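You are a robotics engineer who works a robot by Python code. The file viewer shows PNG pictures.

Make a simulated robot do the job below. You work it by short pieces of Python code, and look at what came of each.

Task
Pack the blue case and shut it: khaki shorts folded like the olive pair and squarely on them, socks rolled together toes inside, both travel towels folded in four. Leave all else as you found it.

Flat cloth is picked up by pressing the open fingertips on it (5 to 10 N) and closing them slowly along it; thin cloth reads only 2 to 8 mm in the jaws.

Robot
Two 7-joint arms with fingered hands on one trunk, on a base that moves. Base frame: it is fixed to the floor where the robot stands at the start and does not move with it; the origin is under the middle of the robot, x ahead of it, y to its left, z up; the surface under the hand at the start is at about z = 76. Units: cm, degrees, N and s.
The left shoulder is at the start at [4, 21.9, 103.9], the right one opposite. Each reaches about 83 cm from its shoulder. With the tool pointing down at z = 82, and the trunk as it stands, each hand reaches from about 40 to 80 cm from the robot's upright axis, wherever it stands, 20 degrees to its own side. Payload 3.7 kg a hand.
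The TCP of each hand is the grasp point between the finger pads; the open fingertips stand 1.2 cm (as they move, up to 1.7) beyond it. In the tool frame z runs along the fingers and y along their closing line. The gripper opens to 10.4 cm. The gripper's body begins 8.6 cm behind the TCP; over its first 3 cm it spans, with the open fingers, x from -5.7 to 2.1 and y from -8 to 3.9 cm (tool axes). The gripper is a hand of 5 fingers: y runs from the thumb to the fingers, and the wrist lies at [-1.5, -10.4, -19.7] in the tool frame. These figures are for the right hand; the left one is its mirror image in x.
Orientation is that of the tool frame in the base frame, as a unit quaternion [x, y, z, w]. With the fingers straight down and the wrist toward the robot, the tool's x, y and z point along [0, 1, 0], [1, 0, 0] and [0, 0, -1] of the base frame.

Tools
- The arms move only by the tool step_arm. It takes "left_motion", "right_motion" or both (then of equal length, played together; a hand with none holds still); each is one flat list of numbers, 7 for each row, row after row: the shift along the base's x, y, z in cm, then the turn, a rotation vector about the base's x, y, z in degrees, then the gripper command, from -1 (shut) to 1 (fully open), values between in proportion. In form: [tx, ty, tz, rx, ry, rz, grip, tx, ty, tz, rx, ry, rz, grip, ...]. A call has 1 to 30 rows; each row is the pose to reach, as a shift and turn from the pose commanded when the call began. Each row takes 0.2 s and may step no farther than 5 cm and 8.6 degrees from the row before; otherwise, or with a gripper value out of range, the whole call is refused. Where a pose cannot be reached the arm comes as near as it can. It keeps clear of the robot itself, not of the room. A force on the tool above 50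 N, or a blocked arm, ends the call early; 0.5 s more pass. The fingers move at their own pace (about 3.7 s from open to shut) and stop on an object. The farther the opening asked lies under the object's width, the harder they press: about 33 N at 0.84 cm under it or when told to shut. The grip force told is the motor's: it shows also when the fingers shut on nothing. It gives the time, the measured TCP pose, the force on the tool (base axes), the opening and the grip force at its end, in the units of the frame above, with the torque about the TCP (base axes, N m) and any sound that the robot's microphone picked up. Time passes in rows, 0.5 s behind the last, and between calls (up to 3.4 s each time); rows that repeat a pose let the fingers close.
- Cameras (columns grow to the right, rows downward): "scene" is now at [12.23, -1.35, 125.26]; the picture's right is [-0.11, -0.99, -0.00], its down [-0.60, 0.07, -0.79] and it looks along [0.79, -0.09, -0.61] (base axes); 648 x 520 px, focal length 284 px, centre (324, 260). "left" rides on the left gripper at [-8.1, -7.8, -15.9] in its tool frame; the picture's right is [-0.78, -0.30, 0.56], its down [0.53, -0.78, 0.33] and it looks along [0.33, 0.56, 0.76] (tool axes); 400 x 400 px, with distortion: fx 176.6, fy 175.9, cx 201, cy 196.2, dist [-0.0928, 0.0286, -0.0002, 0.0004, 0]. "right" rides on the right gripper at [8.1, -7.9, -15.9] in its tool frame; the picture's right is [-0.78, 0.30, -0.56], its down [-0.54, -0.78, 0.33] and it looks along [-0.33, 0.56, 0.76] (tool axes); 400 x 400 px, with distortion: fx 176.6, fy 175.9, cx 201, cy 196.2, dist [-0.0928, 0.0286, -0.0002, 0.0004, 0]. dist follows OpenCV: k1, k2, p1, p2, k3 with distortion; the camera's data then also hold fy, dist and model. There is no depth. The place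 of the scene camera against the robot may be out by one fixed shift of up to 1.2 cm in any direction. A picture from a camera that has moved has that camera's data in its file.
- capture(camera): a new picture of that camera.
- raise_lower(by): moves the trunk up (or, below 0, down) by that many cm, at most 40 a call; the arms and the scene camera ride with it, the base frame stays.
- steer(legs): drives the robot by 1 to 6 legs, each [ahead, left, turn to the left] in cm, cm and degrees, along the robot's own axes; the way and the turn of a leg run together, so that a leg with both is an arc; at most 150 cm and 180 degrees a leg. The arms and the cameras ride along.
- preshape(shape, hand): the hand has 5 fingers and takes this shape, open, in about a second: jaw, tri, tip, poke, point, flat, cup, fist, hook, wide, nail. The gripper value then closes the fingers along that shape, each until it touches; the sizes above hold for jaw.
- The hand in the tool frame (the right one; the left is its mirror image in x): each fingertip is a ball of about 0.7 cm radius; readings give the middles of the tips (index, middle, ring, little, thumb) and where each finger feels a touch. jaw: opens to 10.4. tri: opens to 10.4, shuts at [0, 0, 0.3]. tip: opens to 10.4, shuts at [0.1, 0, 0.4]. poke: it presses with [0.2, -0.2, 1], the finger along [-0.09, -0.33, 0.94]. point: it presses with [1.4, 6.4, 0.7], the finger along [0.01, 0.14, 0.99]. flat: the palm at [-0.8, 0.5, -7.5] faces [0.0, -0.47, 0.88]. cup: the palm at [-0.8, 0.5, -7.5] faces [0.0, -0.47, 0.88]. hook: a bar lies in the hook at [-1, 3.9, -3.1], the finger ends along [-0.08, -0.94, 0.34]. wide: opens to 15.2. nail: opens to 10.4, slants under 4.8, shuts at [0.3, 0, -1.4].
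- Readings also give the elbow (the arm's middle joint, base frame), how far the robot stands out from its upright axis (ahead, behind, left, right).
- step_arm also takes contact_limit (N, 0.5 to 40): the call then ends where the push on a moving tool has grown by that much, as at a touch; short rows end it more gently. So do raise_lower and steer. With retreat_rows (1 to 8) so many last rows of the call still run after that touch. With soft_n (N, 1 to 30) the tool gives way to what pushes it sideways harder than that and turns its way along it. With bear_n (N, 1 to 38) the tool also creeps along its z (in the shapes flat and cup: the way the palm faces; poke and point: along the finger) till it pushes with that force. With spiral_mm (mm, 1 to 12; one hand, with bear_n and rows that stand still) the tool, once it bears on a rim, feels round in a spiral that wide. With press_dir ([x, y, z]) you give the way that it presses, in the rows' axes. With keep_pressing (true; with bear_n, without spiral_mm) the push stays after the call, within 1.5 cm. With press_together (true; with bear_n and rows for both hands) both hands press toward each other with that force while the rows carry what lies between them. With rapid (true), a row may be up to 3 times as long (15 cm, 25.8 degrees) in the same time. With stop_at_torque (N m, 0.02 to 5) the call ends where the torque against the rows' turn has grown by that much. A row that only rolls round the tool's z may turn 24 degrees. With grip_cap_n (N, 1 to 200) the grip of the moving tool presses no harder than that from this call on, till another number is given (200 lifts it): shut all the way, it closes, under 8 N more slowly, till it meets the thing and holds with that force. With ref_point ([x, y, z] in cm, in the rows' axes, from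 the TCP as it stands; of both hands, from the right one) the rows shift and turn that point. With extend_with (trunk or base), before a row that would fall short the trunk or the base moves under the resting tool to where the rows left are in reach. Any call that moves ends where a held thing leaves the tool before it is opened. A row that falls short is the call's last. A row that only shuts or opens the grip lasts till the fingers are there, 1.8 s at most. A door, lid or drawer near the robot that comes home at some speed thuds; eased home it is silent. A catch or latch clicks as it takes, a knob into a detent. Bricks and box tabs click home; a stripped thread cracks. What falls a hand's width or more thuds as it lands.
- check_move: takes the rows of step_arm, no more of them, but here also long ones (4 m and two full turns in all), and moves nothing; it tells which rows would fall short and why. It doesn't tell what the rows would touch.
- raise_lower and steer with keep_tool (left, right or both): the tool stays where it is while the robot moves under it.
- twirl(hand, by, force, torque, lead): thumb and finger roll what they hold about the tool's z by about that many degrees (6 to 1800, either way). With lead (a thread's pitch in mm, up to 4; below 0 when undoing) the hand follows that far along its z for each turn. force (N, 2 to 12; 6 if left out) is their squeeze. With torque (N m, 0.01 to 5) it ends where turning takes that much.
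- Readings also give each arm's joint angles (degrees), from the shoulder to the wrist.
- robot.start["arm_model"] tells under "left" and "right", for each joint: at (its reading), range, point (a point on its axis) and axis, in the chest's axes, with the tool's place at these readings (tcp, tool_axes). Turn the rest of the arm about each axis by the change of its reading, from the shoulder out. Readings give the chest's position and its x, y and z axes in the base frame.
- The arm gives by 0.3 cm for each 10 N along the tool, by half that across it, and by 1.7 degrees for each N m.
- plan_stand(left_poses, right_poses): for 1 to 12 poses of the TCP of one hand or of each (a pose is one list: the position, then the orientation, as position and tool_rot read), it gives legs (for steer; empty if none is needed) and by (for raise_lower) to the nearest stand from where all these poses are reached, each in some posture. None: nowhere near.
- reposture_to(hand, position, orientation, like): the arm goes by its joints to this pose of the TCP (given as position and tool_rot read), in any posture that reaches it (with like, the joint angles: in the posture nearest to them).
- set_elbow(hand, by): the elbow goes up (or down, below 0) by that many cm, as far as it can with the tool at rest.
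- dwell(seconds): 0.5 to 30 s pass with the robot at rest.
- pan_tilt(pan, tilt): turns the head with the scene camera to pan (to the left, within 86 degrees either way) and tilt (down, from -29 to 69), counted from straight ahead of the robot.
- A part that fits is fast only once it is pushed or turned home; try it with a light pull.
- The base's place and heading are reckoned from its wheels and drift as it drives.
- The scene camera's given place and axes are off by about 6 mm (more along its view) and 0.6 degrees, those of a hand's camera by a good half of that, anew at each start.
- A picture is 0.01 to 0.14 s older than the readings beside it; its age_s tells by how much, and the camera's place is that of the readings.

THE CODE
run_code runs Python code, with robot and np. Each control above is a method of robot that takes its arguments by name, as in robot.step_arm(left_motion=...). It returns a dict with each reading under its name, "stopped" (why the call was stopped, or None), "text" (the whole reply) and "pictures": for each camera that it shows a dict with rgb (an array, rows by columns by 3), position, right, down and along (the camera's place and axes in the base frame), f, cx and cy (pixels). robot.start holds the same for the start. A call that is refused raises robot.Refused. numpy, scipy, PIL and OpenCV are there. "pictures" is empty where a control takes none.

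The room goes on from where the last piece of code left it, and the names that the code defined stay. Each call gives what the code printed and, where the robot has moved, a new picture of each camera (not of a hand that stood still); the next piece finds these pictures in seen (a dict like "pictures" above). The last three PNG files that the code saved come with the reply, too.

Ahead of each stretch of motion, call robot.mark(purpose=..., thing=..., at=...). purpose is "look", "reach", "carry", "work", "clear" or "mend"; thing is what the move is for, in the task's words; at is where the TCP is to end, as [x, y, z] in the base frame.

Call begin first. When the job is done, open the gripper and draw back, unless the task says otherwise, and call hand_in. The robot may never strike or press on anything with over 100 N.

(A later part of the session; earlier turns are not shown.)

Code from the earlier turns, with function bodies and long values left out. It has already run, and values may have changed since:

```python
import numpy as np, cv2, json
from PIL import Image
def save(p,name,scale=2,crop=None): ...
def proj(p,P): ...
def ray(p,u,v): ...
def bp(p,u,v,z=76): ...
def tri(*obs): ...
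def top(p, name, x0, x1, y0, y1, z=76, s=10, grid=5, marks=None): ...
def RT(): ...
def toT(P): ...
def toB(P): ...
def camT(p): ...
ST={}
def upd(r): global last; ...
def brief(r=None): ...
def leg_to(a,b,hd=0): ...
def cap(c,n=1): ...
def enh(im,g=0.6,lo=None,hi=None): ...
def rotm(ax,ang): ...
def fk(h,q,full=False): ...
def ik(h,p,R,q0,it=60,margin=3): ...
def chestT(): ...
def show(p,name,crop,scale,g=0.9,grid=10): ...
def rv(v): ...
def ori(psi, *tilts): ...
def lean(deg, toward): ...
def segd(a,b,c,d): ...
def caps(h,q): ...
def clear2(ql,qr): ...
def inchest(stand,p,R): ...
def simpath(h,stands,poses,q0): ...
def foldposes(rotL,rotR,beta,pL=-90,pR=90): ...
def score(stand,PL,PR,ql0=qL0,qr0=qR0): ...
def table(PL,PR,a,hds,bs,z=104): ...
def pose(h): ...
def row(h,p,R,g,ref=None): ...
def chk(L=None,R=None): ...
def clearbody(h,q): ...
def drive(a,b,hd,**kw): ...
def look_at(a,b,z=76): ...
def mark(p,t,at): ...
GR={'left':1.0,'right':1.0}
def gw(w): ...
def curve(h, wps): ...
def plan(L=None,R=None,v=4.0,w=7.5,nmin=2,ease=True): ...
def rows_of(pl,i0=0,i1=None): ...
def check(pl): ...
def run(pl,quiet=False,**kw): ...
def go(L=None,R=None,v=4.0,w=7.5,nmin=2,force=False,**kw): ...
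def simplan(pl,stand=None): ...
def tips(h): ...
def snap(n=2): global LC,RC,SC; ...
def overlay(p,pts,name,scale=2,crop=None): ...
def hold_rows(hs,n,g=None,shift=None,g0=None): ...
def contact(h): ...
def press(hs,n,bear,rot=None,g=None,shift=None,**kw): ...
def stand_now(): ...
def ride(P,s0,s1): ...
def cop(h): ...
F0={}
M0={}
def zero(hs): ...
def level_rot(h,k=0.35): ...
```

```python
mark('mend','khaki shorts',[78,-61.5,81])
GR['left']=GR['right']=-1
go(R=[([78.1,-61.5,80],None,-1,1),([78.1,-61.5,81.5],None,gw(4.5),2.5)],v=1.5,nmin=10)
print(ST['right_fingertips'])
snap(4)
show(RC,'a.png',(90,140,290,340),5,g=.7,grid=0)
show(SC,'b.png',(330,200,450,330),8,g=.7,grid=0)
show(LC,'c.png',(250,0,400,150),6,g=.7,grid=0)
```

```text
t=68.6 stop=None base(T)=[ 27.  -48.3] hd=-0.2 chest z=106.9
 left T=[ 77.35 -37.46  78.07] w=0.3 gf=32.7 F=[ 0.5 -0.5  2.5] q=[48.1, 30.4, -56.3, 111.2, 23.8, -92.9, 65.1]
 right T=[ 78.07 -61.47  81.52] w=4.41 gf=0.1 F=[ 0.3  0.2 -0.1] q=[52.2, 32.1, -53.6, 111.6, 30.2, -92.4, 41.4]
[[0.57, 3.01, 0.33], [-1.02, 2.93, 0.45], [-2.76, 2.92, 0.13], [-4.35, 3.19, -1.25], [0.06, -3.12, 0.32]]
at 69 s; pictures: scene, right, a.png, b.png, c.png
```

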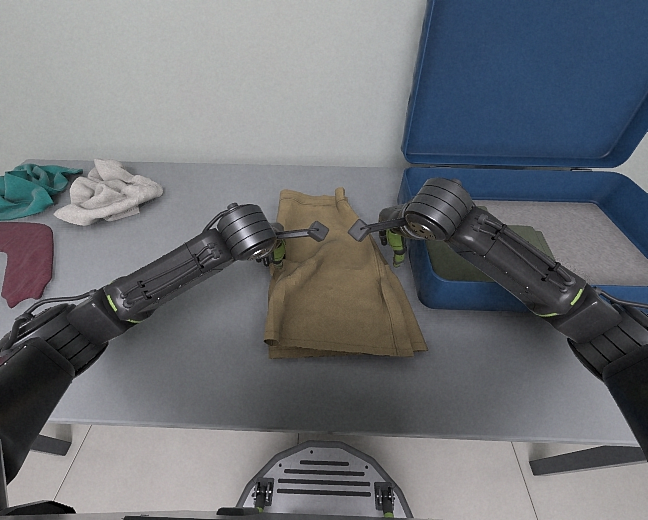

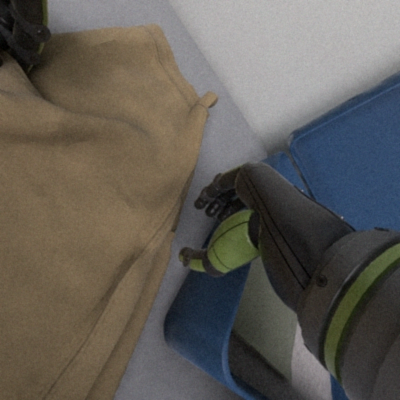

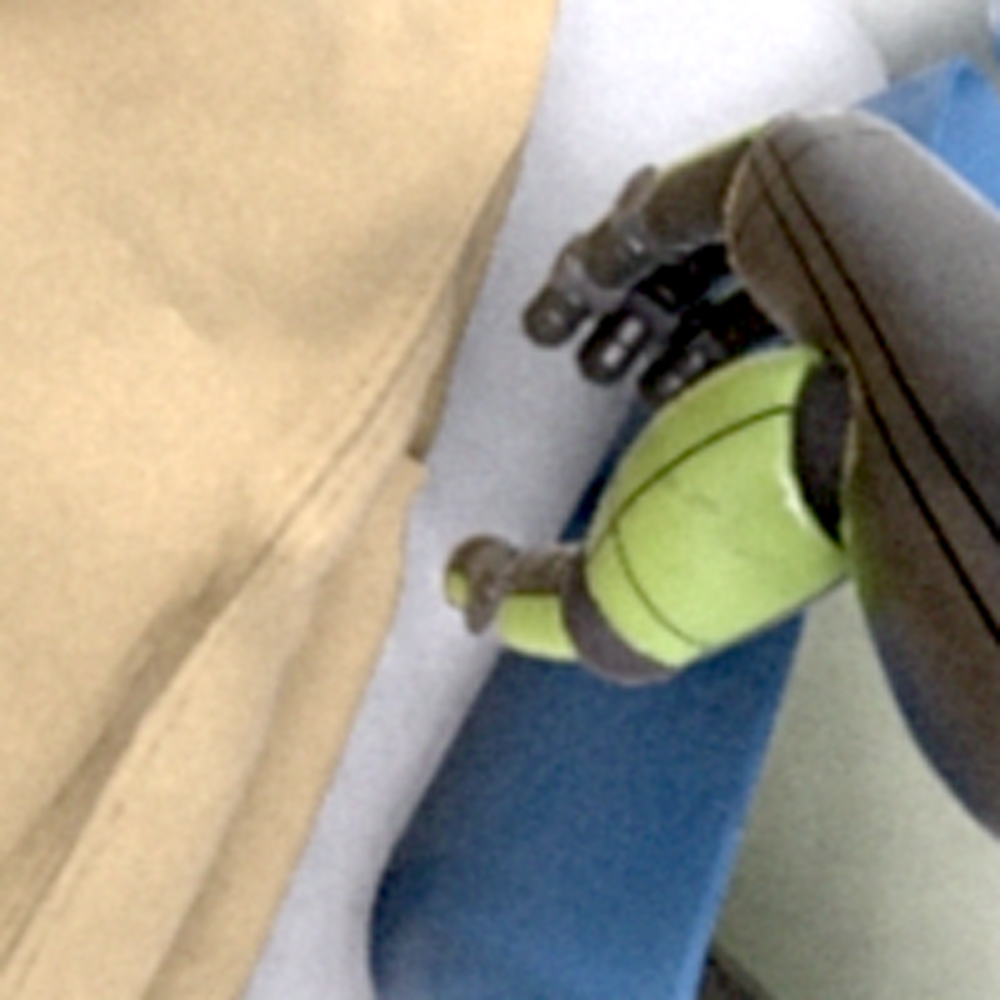

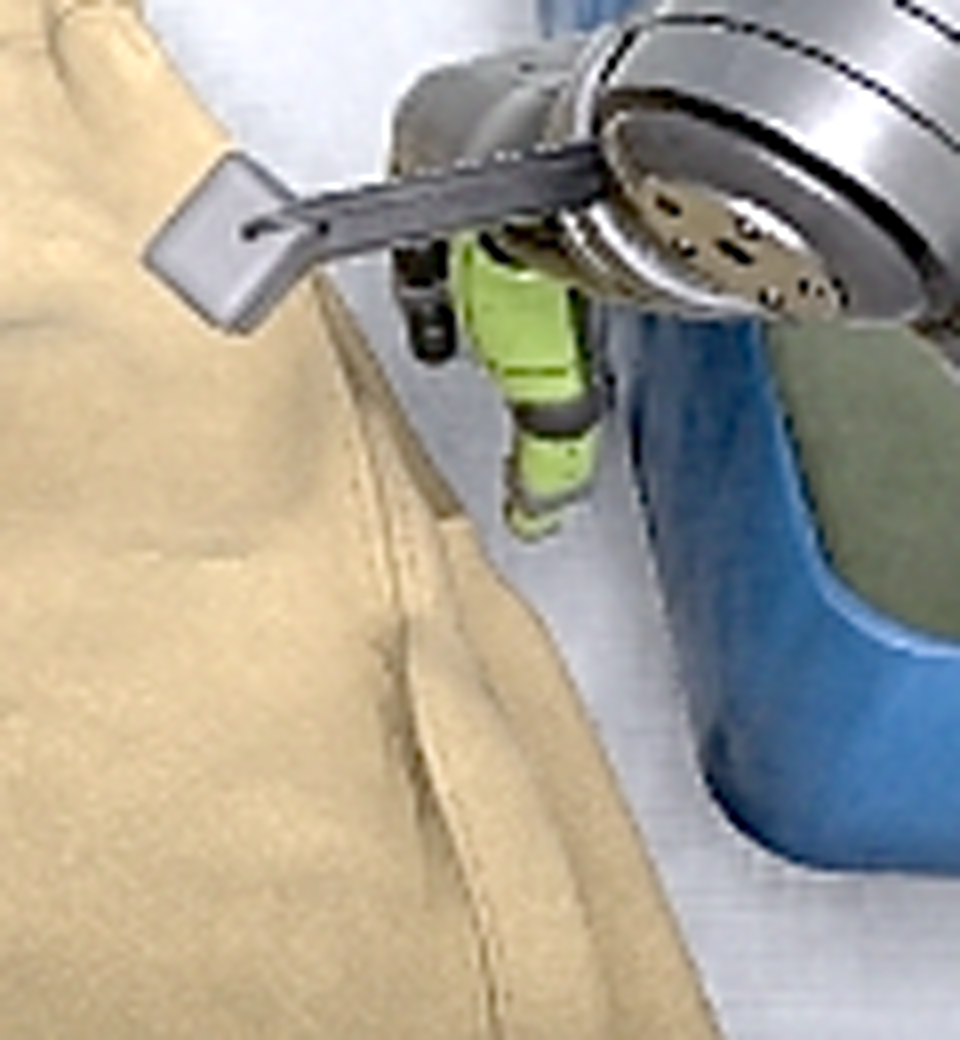

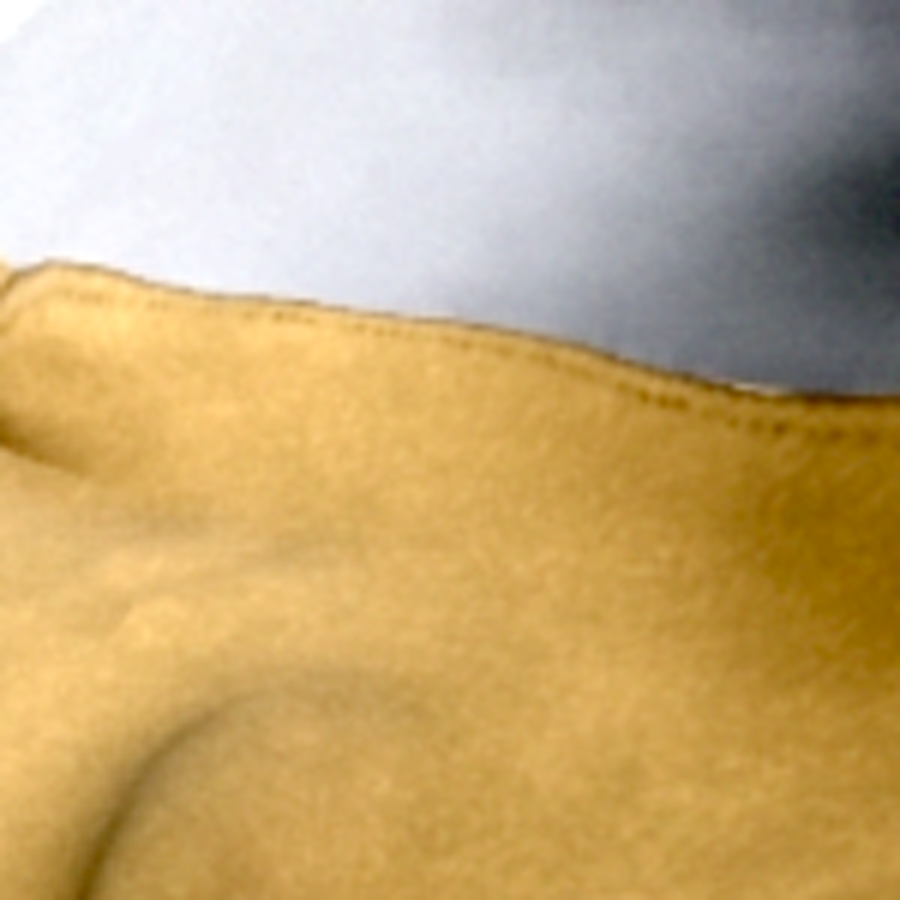

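```python
print(tri((RC,174.6,231.8),(SC,388.3,264.3)))
for z in (76.3,77,78): print(z,bp(RC,174.6,231.8,z),bp(SC,388.3,264.3,z))
a=enh(top(RC,None,68,88,-70,-50,z=77.3,s=30,marks=tips('right')),.9);b=enh(top(SC,None,68,88,-70,-50,z=77.3,s=30,marks=tips('right')),.9)
Image.fromarray(np.hstack([a,b])).save('a.png')
```

```text
(array([ 78.51265804, -61.59222736,  76.66290992]), [[1.5, 0.1], [-0.6, 0.6]])
76.3 [ 78.56856074 -61.56979911  76.3       ] [ 78.97576852 -61.85669971  76.3       ]
77 [ 78.19935378 -61.25913848  77.        ] [ 78.40223484 -61.66617862  77.        ]
78 [ 77.67191525 -60.81533757  78.        ] [ 77.582901   -61.39400564  78.        ]
at 69 s; pictures: a.png
```

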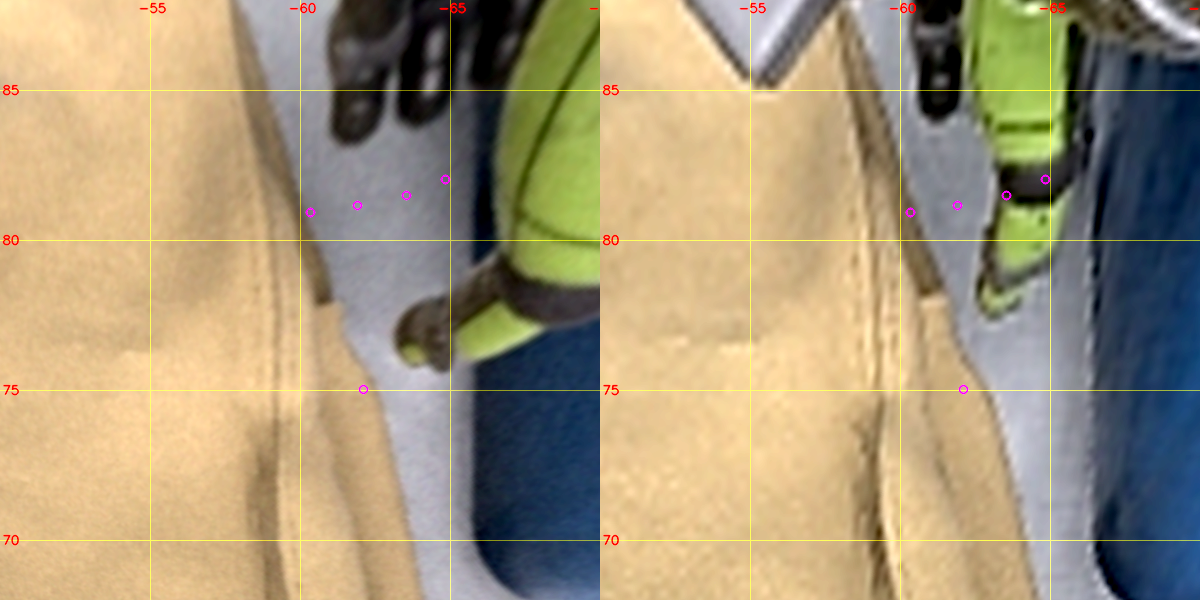

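```python
mark('mend','khaki shorts',[77.7,-59.2,77.5])
zero(['right'])
go(R=[([77.7,-59.3,80.7],ori(7,lean(1,97)),None),([77.7,-59.2,78.3],ori(7,lean(1,97)),None)],v=1.5,quiet=True)
r=press(['right'],5,7)
print(cop('right'));print(tips('right').round(2))
```

```text
t=71.5 stop=None base(T)=[ 27.  -48.3] hd=-0.2 chest z=106.9
 left T=[ 77.34 -37.45  78.07] w=0.3 gf=33.3 F=[ 0.7 -0.7  2.4] q=[48.1, 30.4, -56.3, 111.2, 23.8, -92.9, 65.1]
 right T=[ 77.65 -59.18  77.32] w=4.48 gf=0.1 F=[0.2 0.4 1.8] q=[45.7, 30.1, -52.7, 109.1, 27.1, -86.8, 47.9]
right F=[0.2 0.4 1.8] centre(a,b)=(-1.8,-1.7) []
(np.float64(-0.5049547397844265), np.float64(1.9030503489526416))
[[ 80.48 -58.22  76.92]
 [ 80.69 -59.84  76.88]
 [ 80.9  -61.56  77.23]
 [ 81.36 -63.08  78.64]
 [ 74.55 -59.52  77.  ]]
at 72 s; pictures: scene, right
```

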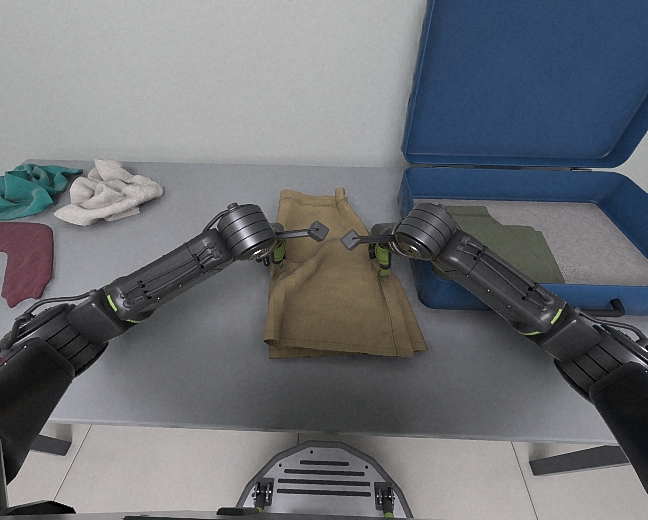

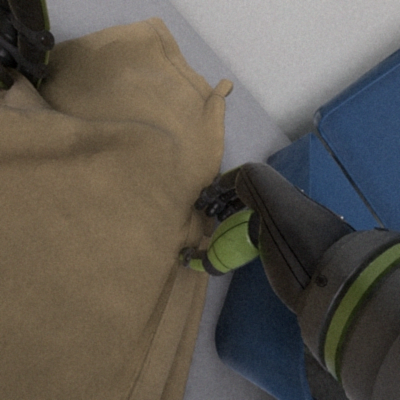

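```python
mark('work','khaki shorts',[77.7,-59.2,77.2])
def pinch(hs,bear=7,n0=3,n=12,n1=2,cap=None,shift=None,rot=None,g=-1):
    k={}
    for h in hs:
        rows=[]
        for i in range(n0+n+n1):
            f=float(np.clip((i+1-n0)/n,0,1));s=np.zeros(3) if not shift or h not in shift else toB(np.array(shift[h],float))*f
            rr=np.zeros(3) if not rot or h not in rot else toB(rot[h])*min(1,(i+1)/max(n0,1))
            rows+=[*map(float,s),*map(float,rr),GR[h]+(g-GR[h])*f]
        k[h+'_motion']=rows
    if cap:k['grip_cap_n']=cap
    r=upd(robot.step_arm(**k,bear_n=bear))
    for h in hs:GR[h]=g
    brief()
    for h in hs:print(h,ST[h+'_fingertips'],np.round(cop(h),1))
    return r
pinch(['right'],bear=8,n0=4,cap=18)
snap(3)
show(RC,'a.png',(90,140,290,340),5,g=.7,grid=0)
```

```text
t=76.1 stop=None base(T)=[ 27.  -48.3] hd=-0.2 chest z=106.9
 left T=[ 77.35 -37.43  78.06] w=0.3 gf=32.9 F=[ 0.5 -0.8  2.5] q=[48.1, 30.4, -56.3, 111.1, 23.8, -92.8, 65.1]
 right T=[ 77.86 -59.05  77.27] w=1.44 gf=18.3 F=[0.8 1.7 8.1] q=[45.5, 30.0, -52.6, 108.8, 26.8, -86.0, 47.8]
right [[0.52, 1.5, 0.41], [-1.15, 1.3, 0.32], [-2.76, 1.05, 0.1], [-4.28, 1.13, -1.23], [0.1, -0.67, 0.04]] [0.9 8.2]
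at 76 s; pictures: scene, right, a.png
```

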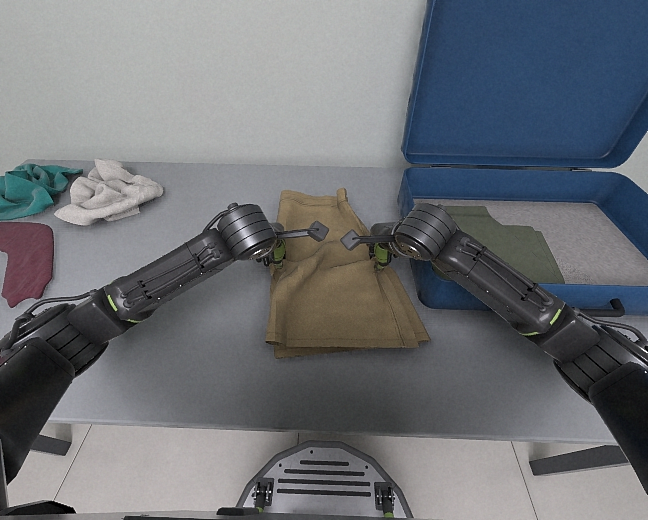

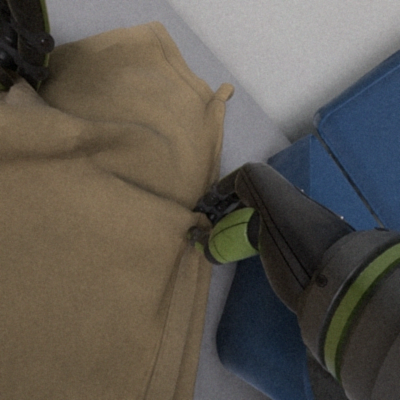

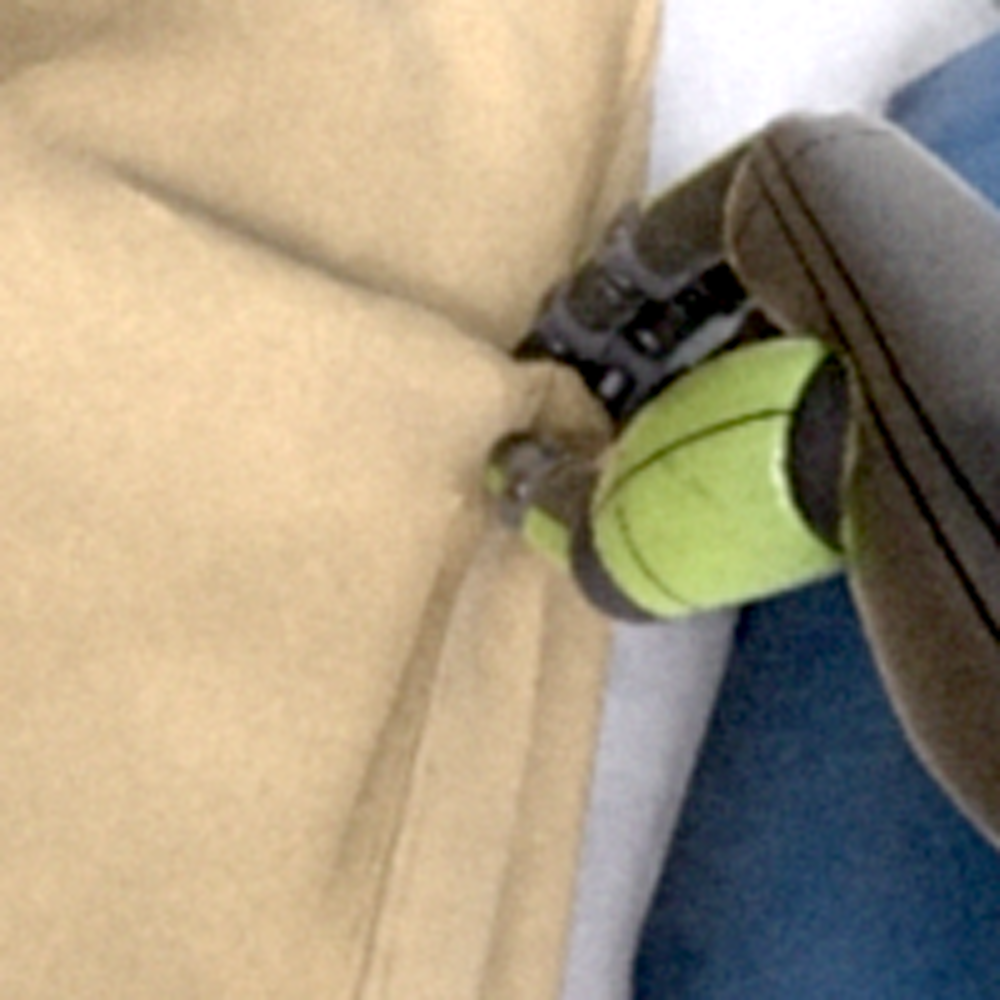

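```python
mark('carry','khaki shorts',[77.8,-60,86])
go(L=[([77.4,-37,80.5],ori(5),-1),([77.4,-35.3,86],ori(2),-1)],R=[([77.8,-59.2,79.7],ori(6),-1),([77.9,-60,85.5],ori(3),-1)],v=1.2)
print(ST['left_fingertips'],ST['right_fingertips'])
snap(3)
Image.fromarray(np.hstack([show(LC,None,(130,100,400,400),2.3,grid=0),show(RC,None,(0,100,270,400),2.3,grid=0)])).save('a.png')
show(SC,'b.png',(240,170,450,380),4.5,g=.8,grid=0)
```

```text
t=78.2 stop=None base(T)=[ 27.  -48.3] hd=-0.2 chest z=106.9
 left T=[ 77.36 -35.7   85.95] w=0.23 gf=32.9 F=[ 0.2 -9.6 -0.8] q=[55.9, 32.2, -50.0, 114.4, 35.0, -100.2, 57.0]
 right T=[ 77.69 -59.81  84.99] w=0.72 gf=18.1 F=[ 0.1  9.6 -0.8] q=[53.0, 28.4, -47.2, 112.1, 33.1, -99.2, 49.9]
  ! left off by 0.4 cm 0.7 deg
  ! right off by 0.6 cm 0.6 deg
[[-0.81, 1.23, 0.55], [1.07, 1.01, 0.49], [2.79, 0.35, 0.01], [4.34, 0.57, -1.19], [-0.17, -0.22, 0.12]] [[0.64, 1.32, 0.53], [-1.11, 1.1, 0.3], [-2.74, 0.64, 0.1], [-4.29, 0.79, -1.33], [0.48, -0.62, 0.05]]
at 78 s; pictures: scene, right, left, a.png, b.png
```

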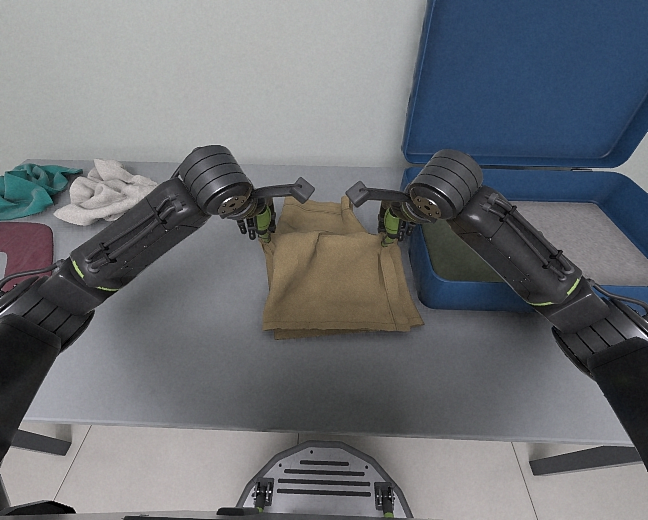

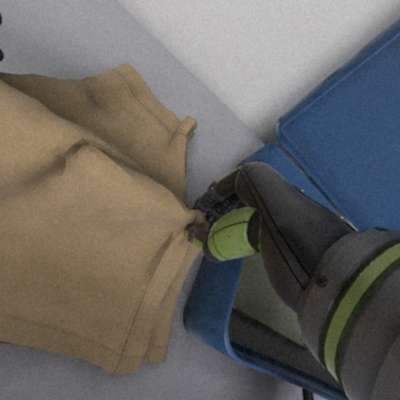

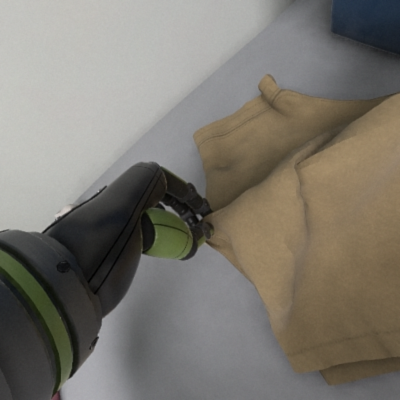

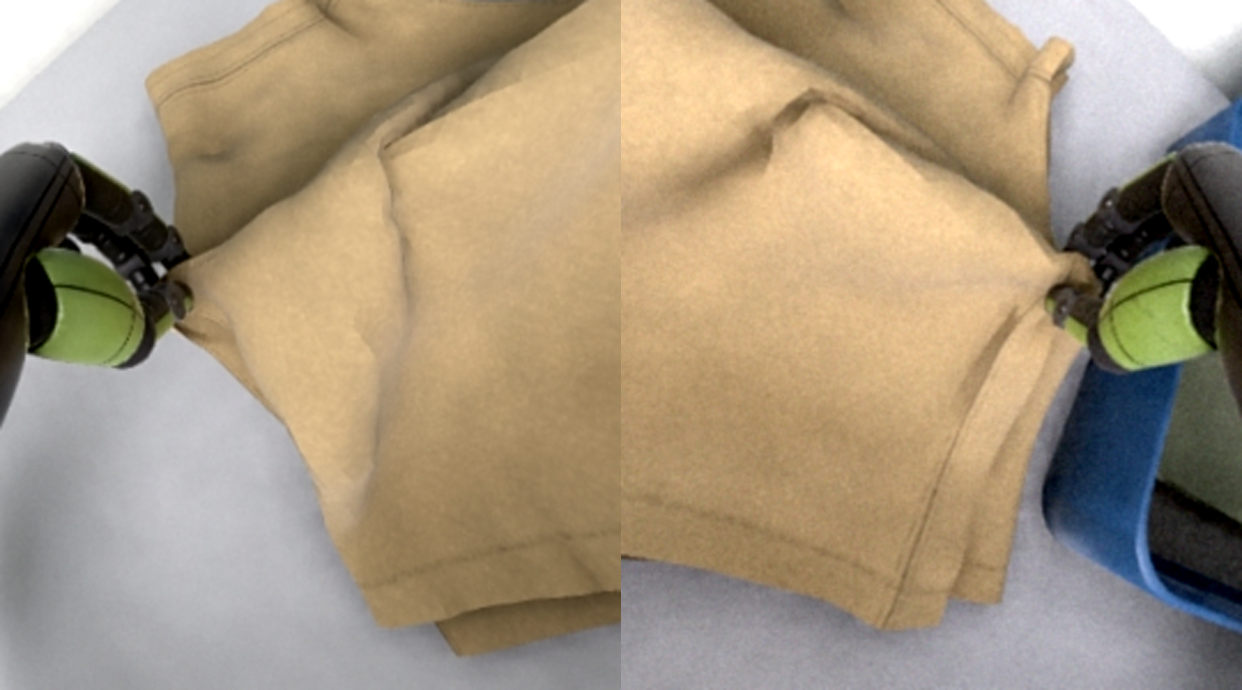

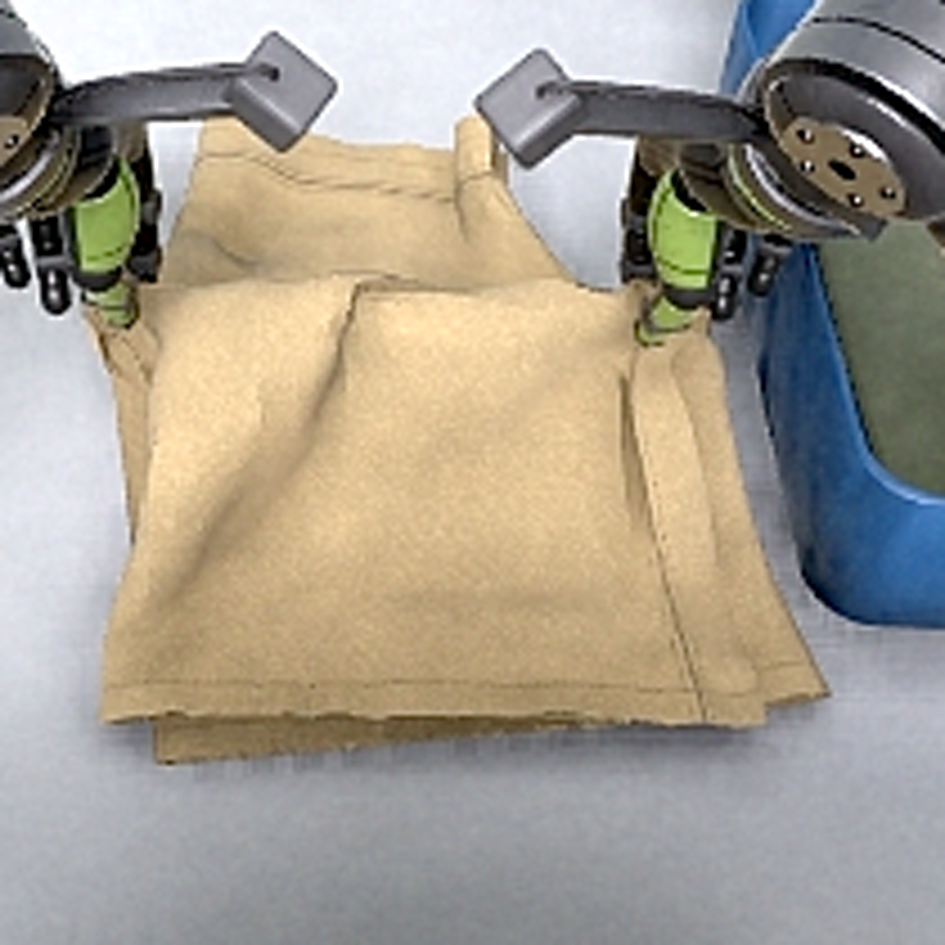

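```python
mark('carry','khaki shorts',[77.7,-59.6,115])
go(L=[([77.4,-36.2,87],ori(2),-1),([77.4,-36.2,100],ori(0),-1)],R=[([77.7,-59.6,86.3],ori(3),-1),([77.5,-59.6,99.5],ori(0),-1)],v=2.5)
upd(robot.raise_lower(by=14.5));brief()
snap(2)
show(SC,'b.png',(220,120,450,400),3.6,g=.8,grid=0)
```

```text
t=80.1 stop=None base(T)=[ 27.  -48.3] hd=-0.2 chest z=106.9
 left T=[ 77.41 -35.91  99.97] w=0.23 gf=33.0 F=[ 0.2 -5.4 -1.5] q=[83.8, 33.2, -56.6, 108.8, 57.5, -106.0, 60.4]
 right T=[ 77.53 -59.69  99.48] w=0.3 gf=18.0 F=[ 0.3  5.3 -1.3] q=[80.4, 29.3, -53.3, 108.4, 53.2, -108.6, 59.5]
t=83.0 stop=None base(T)=[ 27.  -48.3] hd=-0.2 chest z=121.3
 left T=[ 77.4  -35.97 114.45] w=0.23 gf=33.1 F=[-0.  -5.  -1.1] q=[84.0, 33.2, -56.6, 109.1, 57.7, -106.3, 60.7]
 right T=[ 77.56 -59.72 113.95] w=0.3 gf=17.9 F=[ 0.4  5.2 -1.3] q=[80.6, 29.5, -53.3, 108.7, 53.4, -108.7, 59.7]
at 84 s; pictures: scene, right, left, b.png
```

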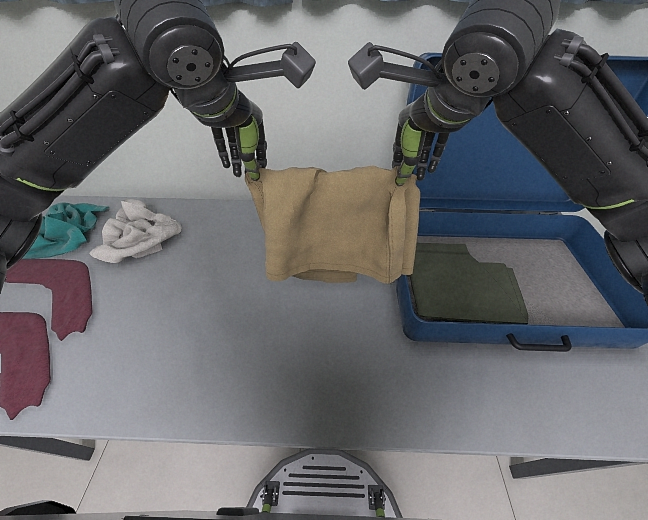

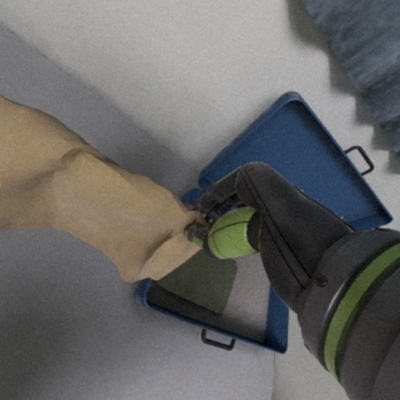

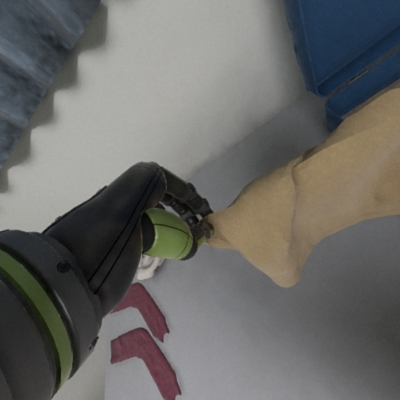

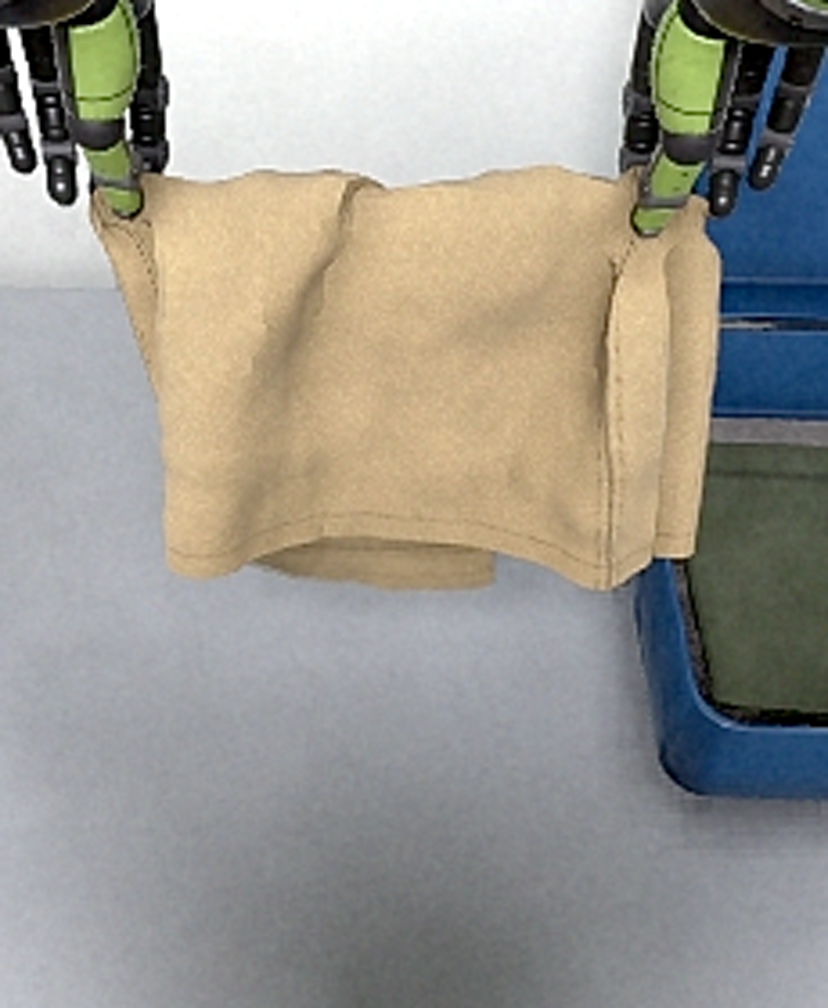

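```python
def bpa(p,u,v,a):
    d=ray(p,u,v);return p['position']+(a-p['position'][0])/d[0]*d
print([bpa(SC,330,281,a).round(1) for a in (77,79,81)])
mark('carry','khaki shorts',[80.4,-96,116])
go(L=[([77.4,-36.4,116],None,-1)],R=[([77.4,-59.5,115.5],None,-1)],v=1.2)
drive(30,-85,0)
snap(2)
top(SC,'a.png',62,112,-126,-60,z=77.3,s=14)
```

```text
[array([ 77. , -48.7,  86.7]), array([ 79. , -48.7,  83.9]), array([ 81. , -48.8,  81.1])]
t=85.3 stop=None base(T)=[ 27.  -48.3] hd=-0.2 chest z=121.5
 left T=[ 77.38 -36.25 116.1 ] w=0.23 gf=33.1 F=[ 0.1 -2.  -0.9] q=[88.2, 33.4, -59.3, 107.9, 60.5, -105.3, 61.7]
 right T=[ 77.41 -59.73 115.55] w=0.3 gf=18.3 F=[ 0.3  2.3 -1.4] q=[84.6, 30.2, -55.7, 107.8, 56.7, -107.9, 61.1]
t=88.7 stop=None base(T)=[ 29.9 -85.1] hd=0.1 chest z=121.5
 left T=[ 80.29 -72.78 116.07] w=0.23 gf=32.5 F=[-0.1 -1.9 -1.2] q=[88.2, 33.4, -59.3, 107.9, 60.5, -105.2, 61.8]
 right T=[ 80.37 -96.25 115.54] w=0.3 gf=18.0 F=[ 0.4  2.1 -1.3] q=[84.6, 30.1, -55.7, 107.7, 56.7, -107.9, 61.0]
at 89 s; pictures: scene, right, left, a.png
```

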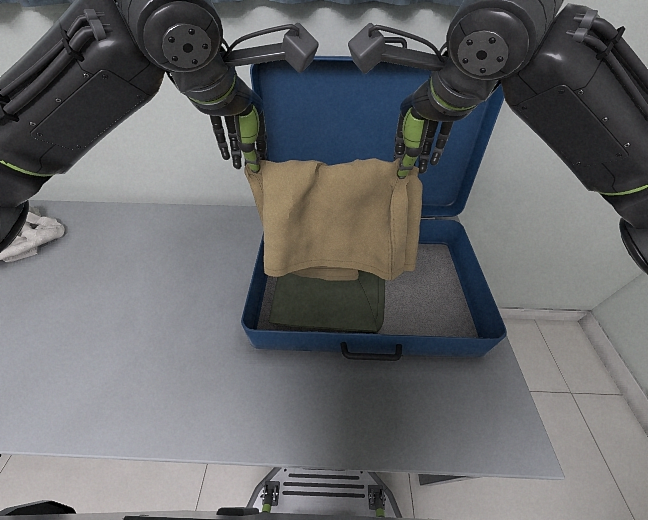

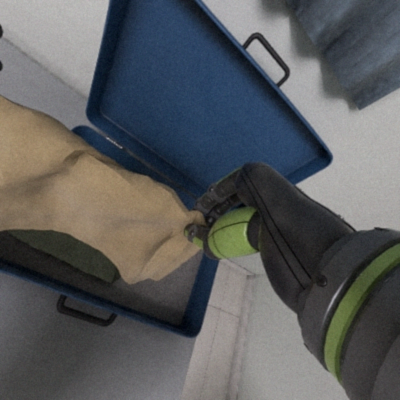

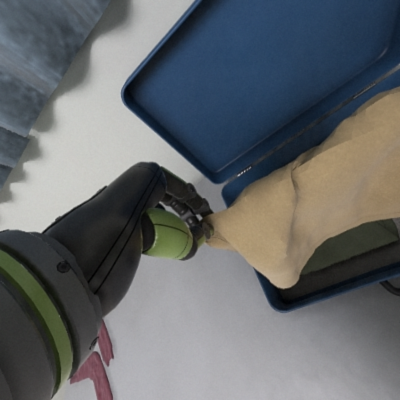

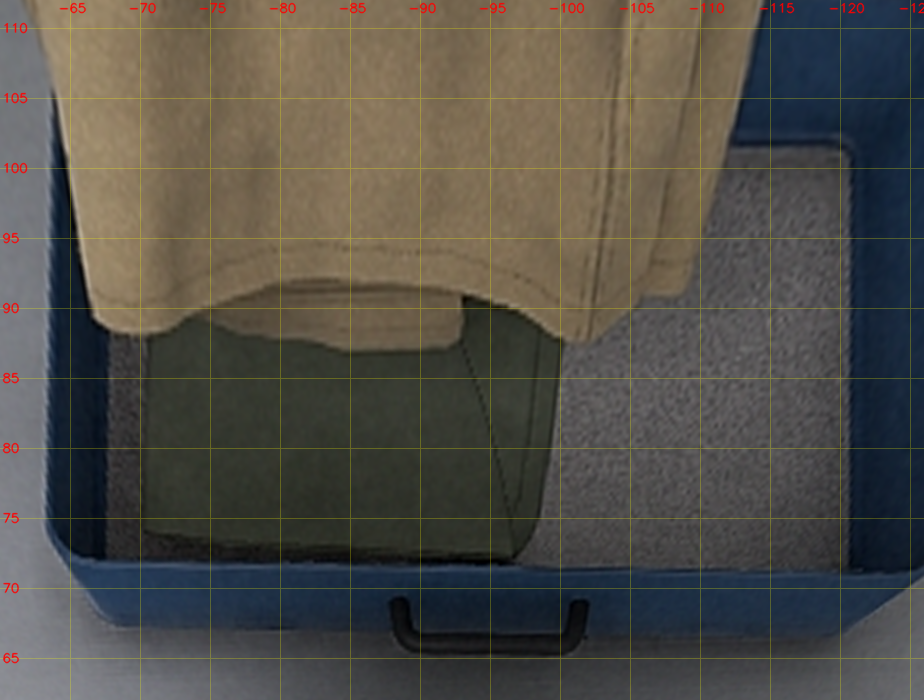

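```python
mark('carry','khaki shorts',[101,-96.3,107])
go(L=[([92,-72.9,114.5],None,-1),([99.5,-73,110.5],None,-1),([101.3,-73,107.5],None,-1)],R=[([91.7,-96.3,114],None,-1),([99,-96.3,110],None,-1),([100.7,-96.3,107],None,-1)],v=2.0)
snap(2)
show(SC,'a.png',(240,90,450,300),4.5,g=.8,grid=10)
top(SC,'b.png',62,112,-126,-60,z=77.5,s=14)
```

```text
t=93.1 stop=None base(T)=[ 29.9 -85.1] hd=0.1 chest z=121.5
 left T=[101.26 -72.94 107.45] w=0.23 gf=33.1 F=[-0.4 -0.3 -1. ] q=[87.2, 13.0, -67.5, 48.6, 52.5, -73.0, 33.6]
 right T=[100.62 -96.15 107.  ] w=0.3 gf=18.5 F=[ 0.1  0.7 -1.1] q=[85.5, 13.1, -65.6, 51.7, 50.0, -74.1, 35.3]
at 94 s; pictures: scene, right, left, a.png, b.png
```

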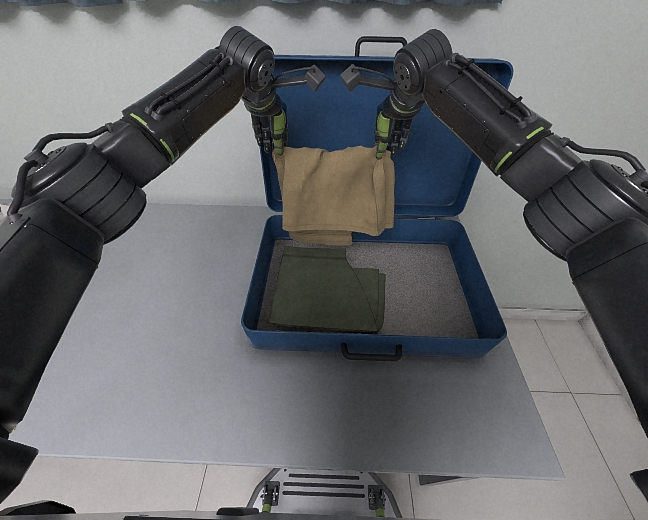

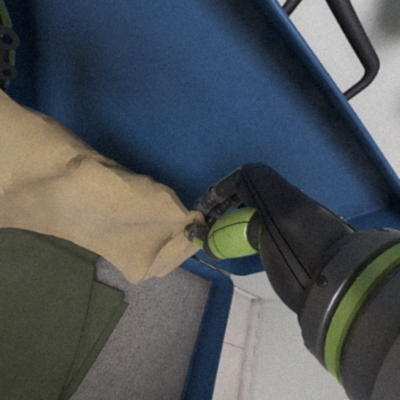

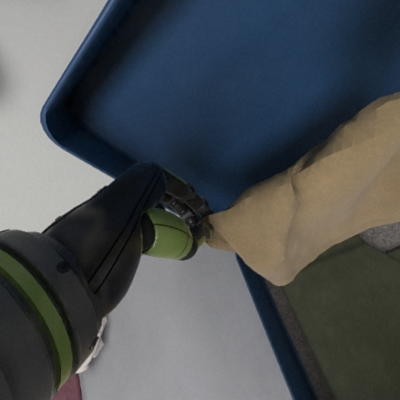

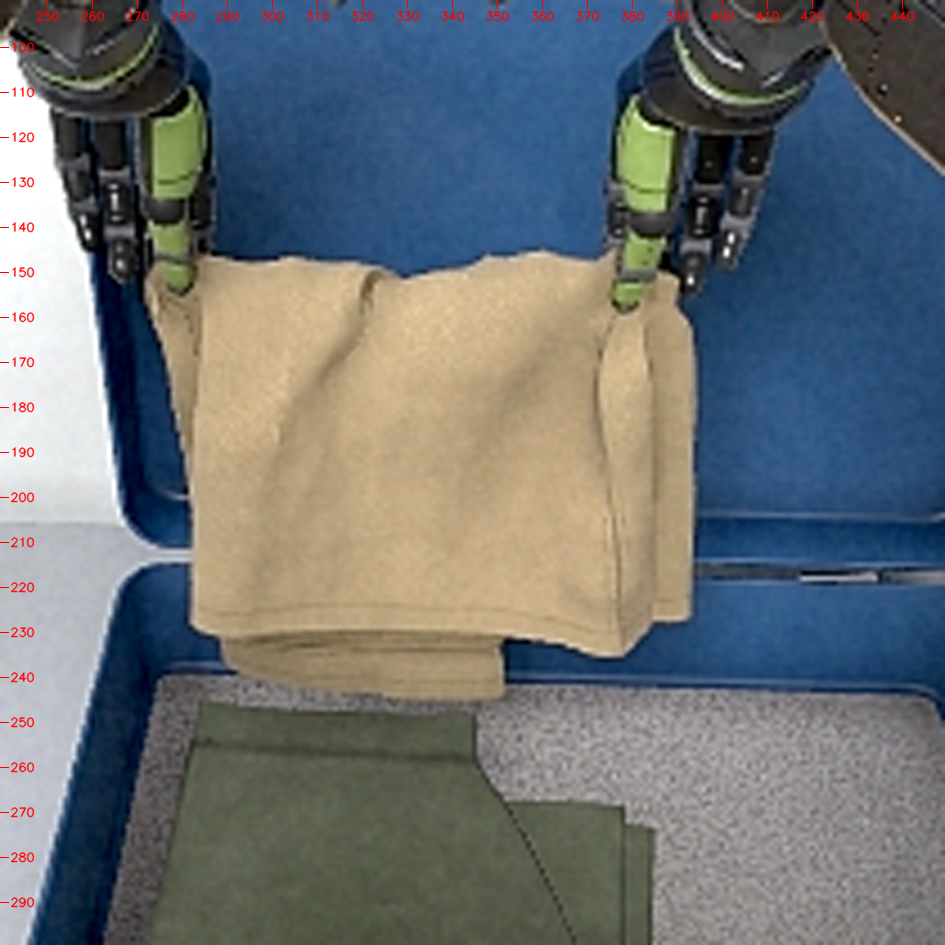

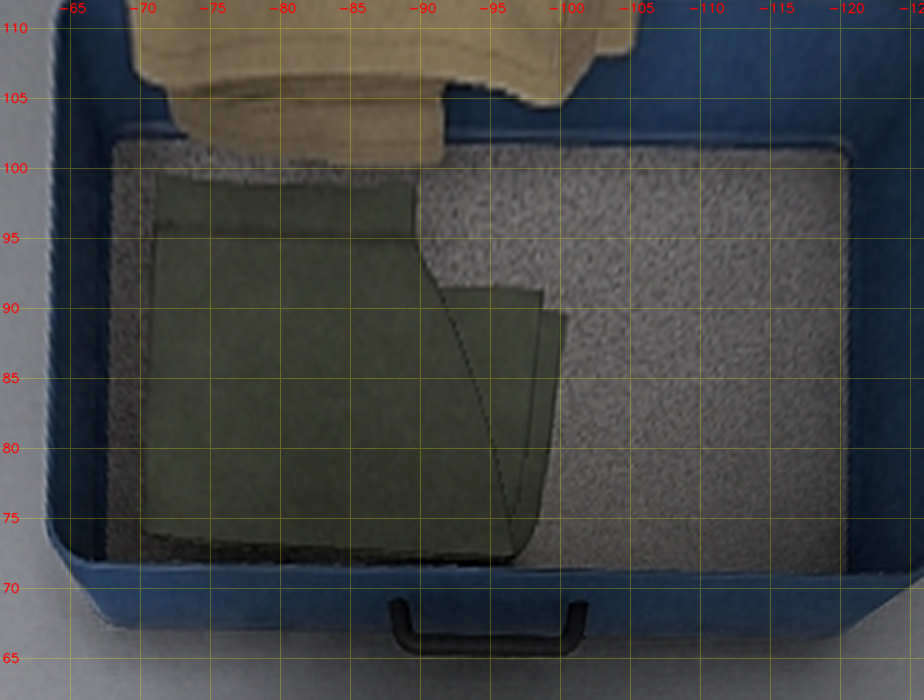

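```python
mark('carry','khaki shorts',[90.5,-96,97])
def both(path,dl=(0.3,-72.7,0.3),dr=(-0.4,-95.9,-0.2),RLs=None,RRs=None):
    L=[([a+dl[0],dl[1],z+dl[2]],None if RLs is None else RLs[i],-1,i+1) for i,(a,z) in enumerate(path)]
    R=[([a+dr[0],dr[1],z+dr[2]],None if RRs is None else RRs[i],-1,i+1) for i,(a,z) in enumerate(path)]
    return L,R
L,R=both([(102.8,106.8),(102.8,105.3),(99.5,103.8),(95.5,101),(91.5,97.5)])
go(L=L,R=R,v=1.5)
snap(2)
show(SC,'a.png',(240,130,450,340),4.5,g=.8,grid=10)
```

```text
t=97.5 stop=None base(T)=[ 29.9 -85.1] hd=0.1 chest z=121.5
 left T=[ 91.75 -72.69  97.87] w=0.23 gf=32.7 F=[-0.  -0.6 -0.4] q=[73.9, 28.8, -72.3, 84.7, 44.7, -76.0, 54.6]
 right T=[ 91.05 -95.95  97.35] w=0.3 gf=18.1 F=[ 0.4  0.8 -0.9] q=[70.7, 27.2, -68.9, 86.2, 41.4, -77.9, 54.7]
at 98 s; pictures: scene, right, left, a.png
```

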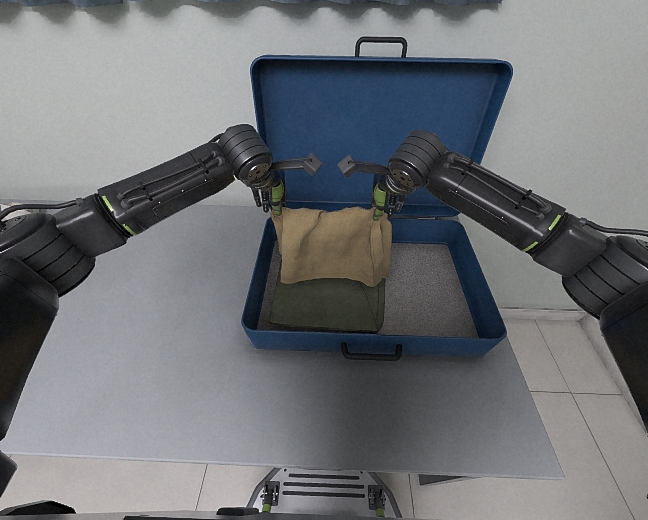

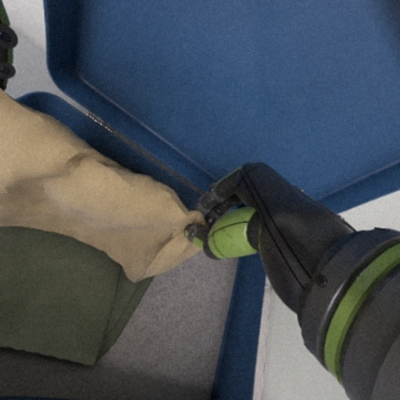

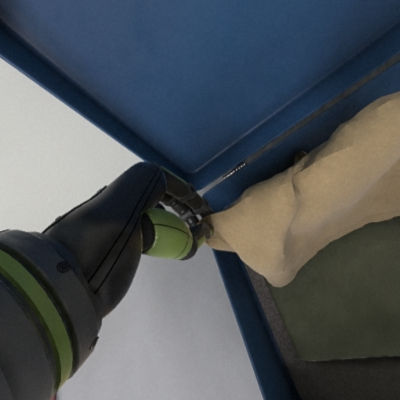

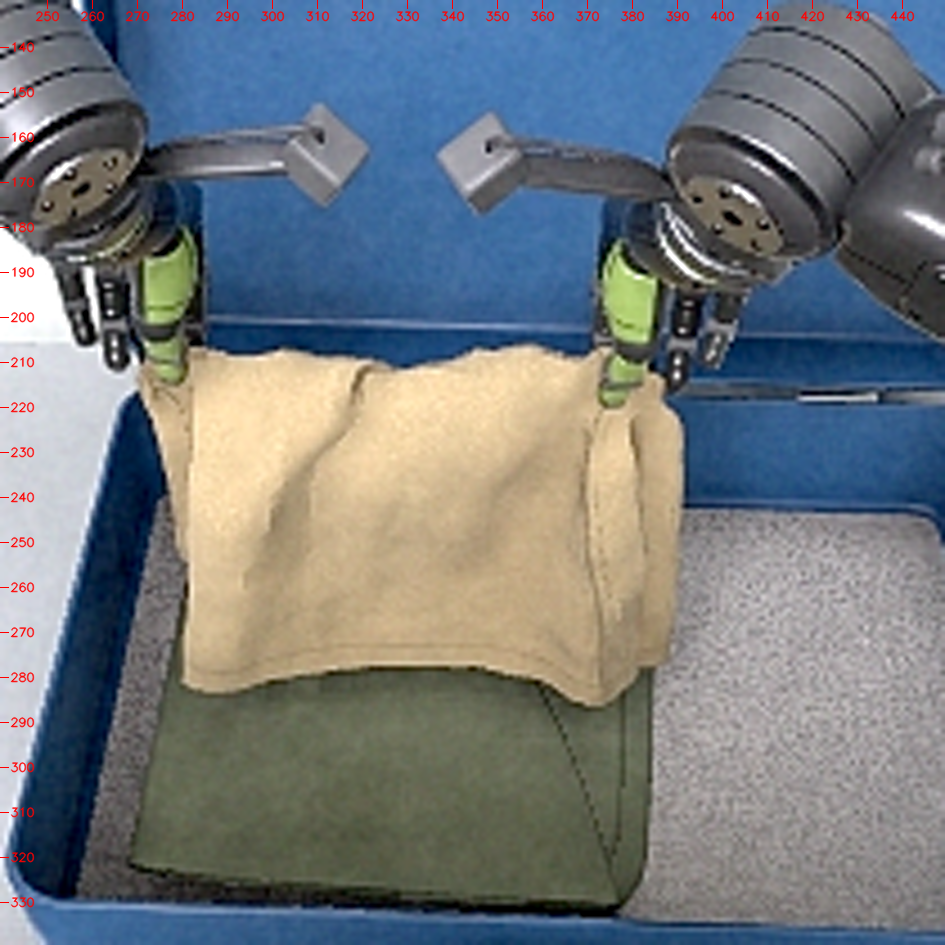

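```python
print(tri((SC,374,286.3),(RC,136,281)),tri((SC,287,283.3),(LC,286,287)))
mark('carry','khaki shorts',[77,-96,85.5])
L,R=both([(90.8,96.2),(87.5,94.8),(84,92.3),(80.5,89),(77.5,86)])
go(L=L,R=R,v=1.5)
snap(2)
show(SC,'a.png',(230,170,440,380),4.5,g=.8,grid=10)
top(SC,'b.png',62,112,-126,-60,z=78.5,s=14)
```

```text
(array([ 85.25164024, -97.26514211,  77.39668626]), [[0.5, -0.1], [-0.8, -0.2]]) (array([ 83.63345245, -74.22663796,  80.20694509]), [[0.7, 0.1], [-1.0, 0.4]])
t=101.7 stop=None base(T)=[ 29.9 -85.1] hd=0.1 chest z=121.5
 left T=[ 77.8  -72.74  86.32] w=0.23 gf=33.2 F=[ 0.2 -0.8  0. ] q=[57.4, 39.5, -80.4, 112.0, 26.5, -77.8, 75.6]
 right T=[ 77.16 -95.92  85.78] w=0.3 gf=17.6 F=[ 0.4  1.2 -0.2] q=[52.7, 37.2, -76.3, 112.1, 23.7, -80.0, 74.0]
at 102 s; pictures: scene, right, left, a.png, b.png
```

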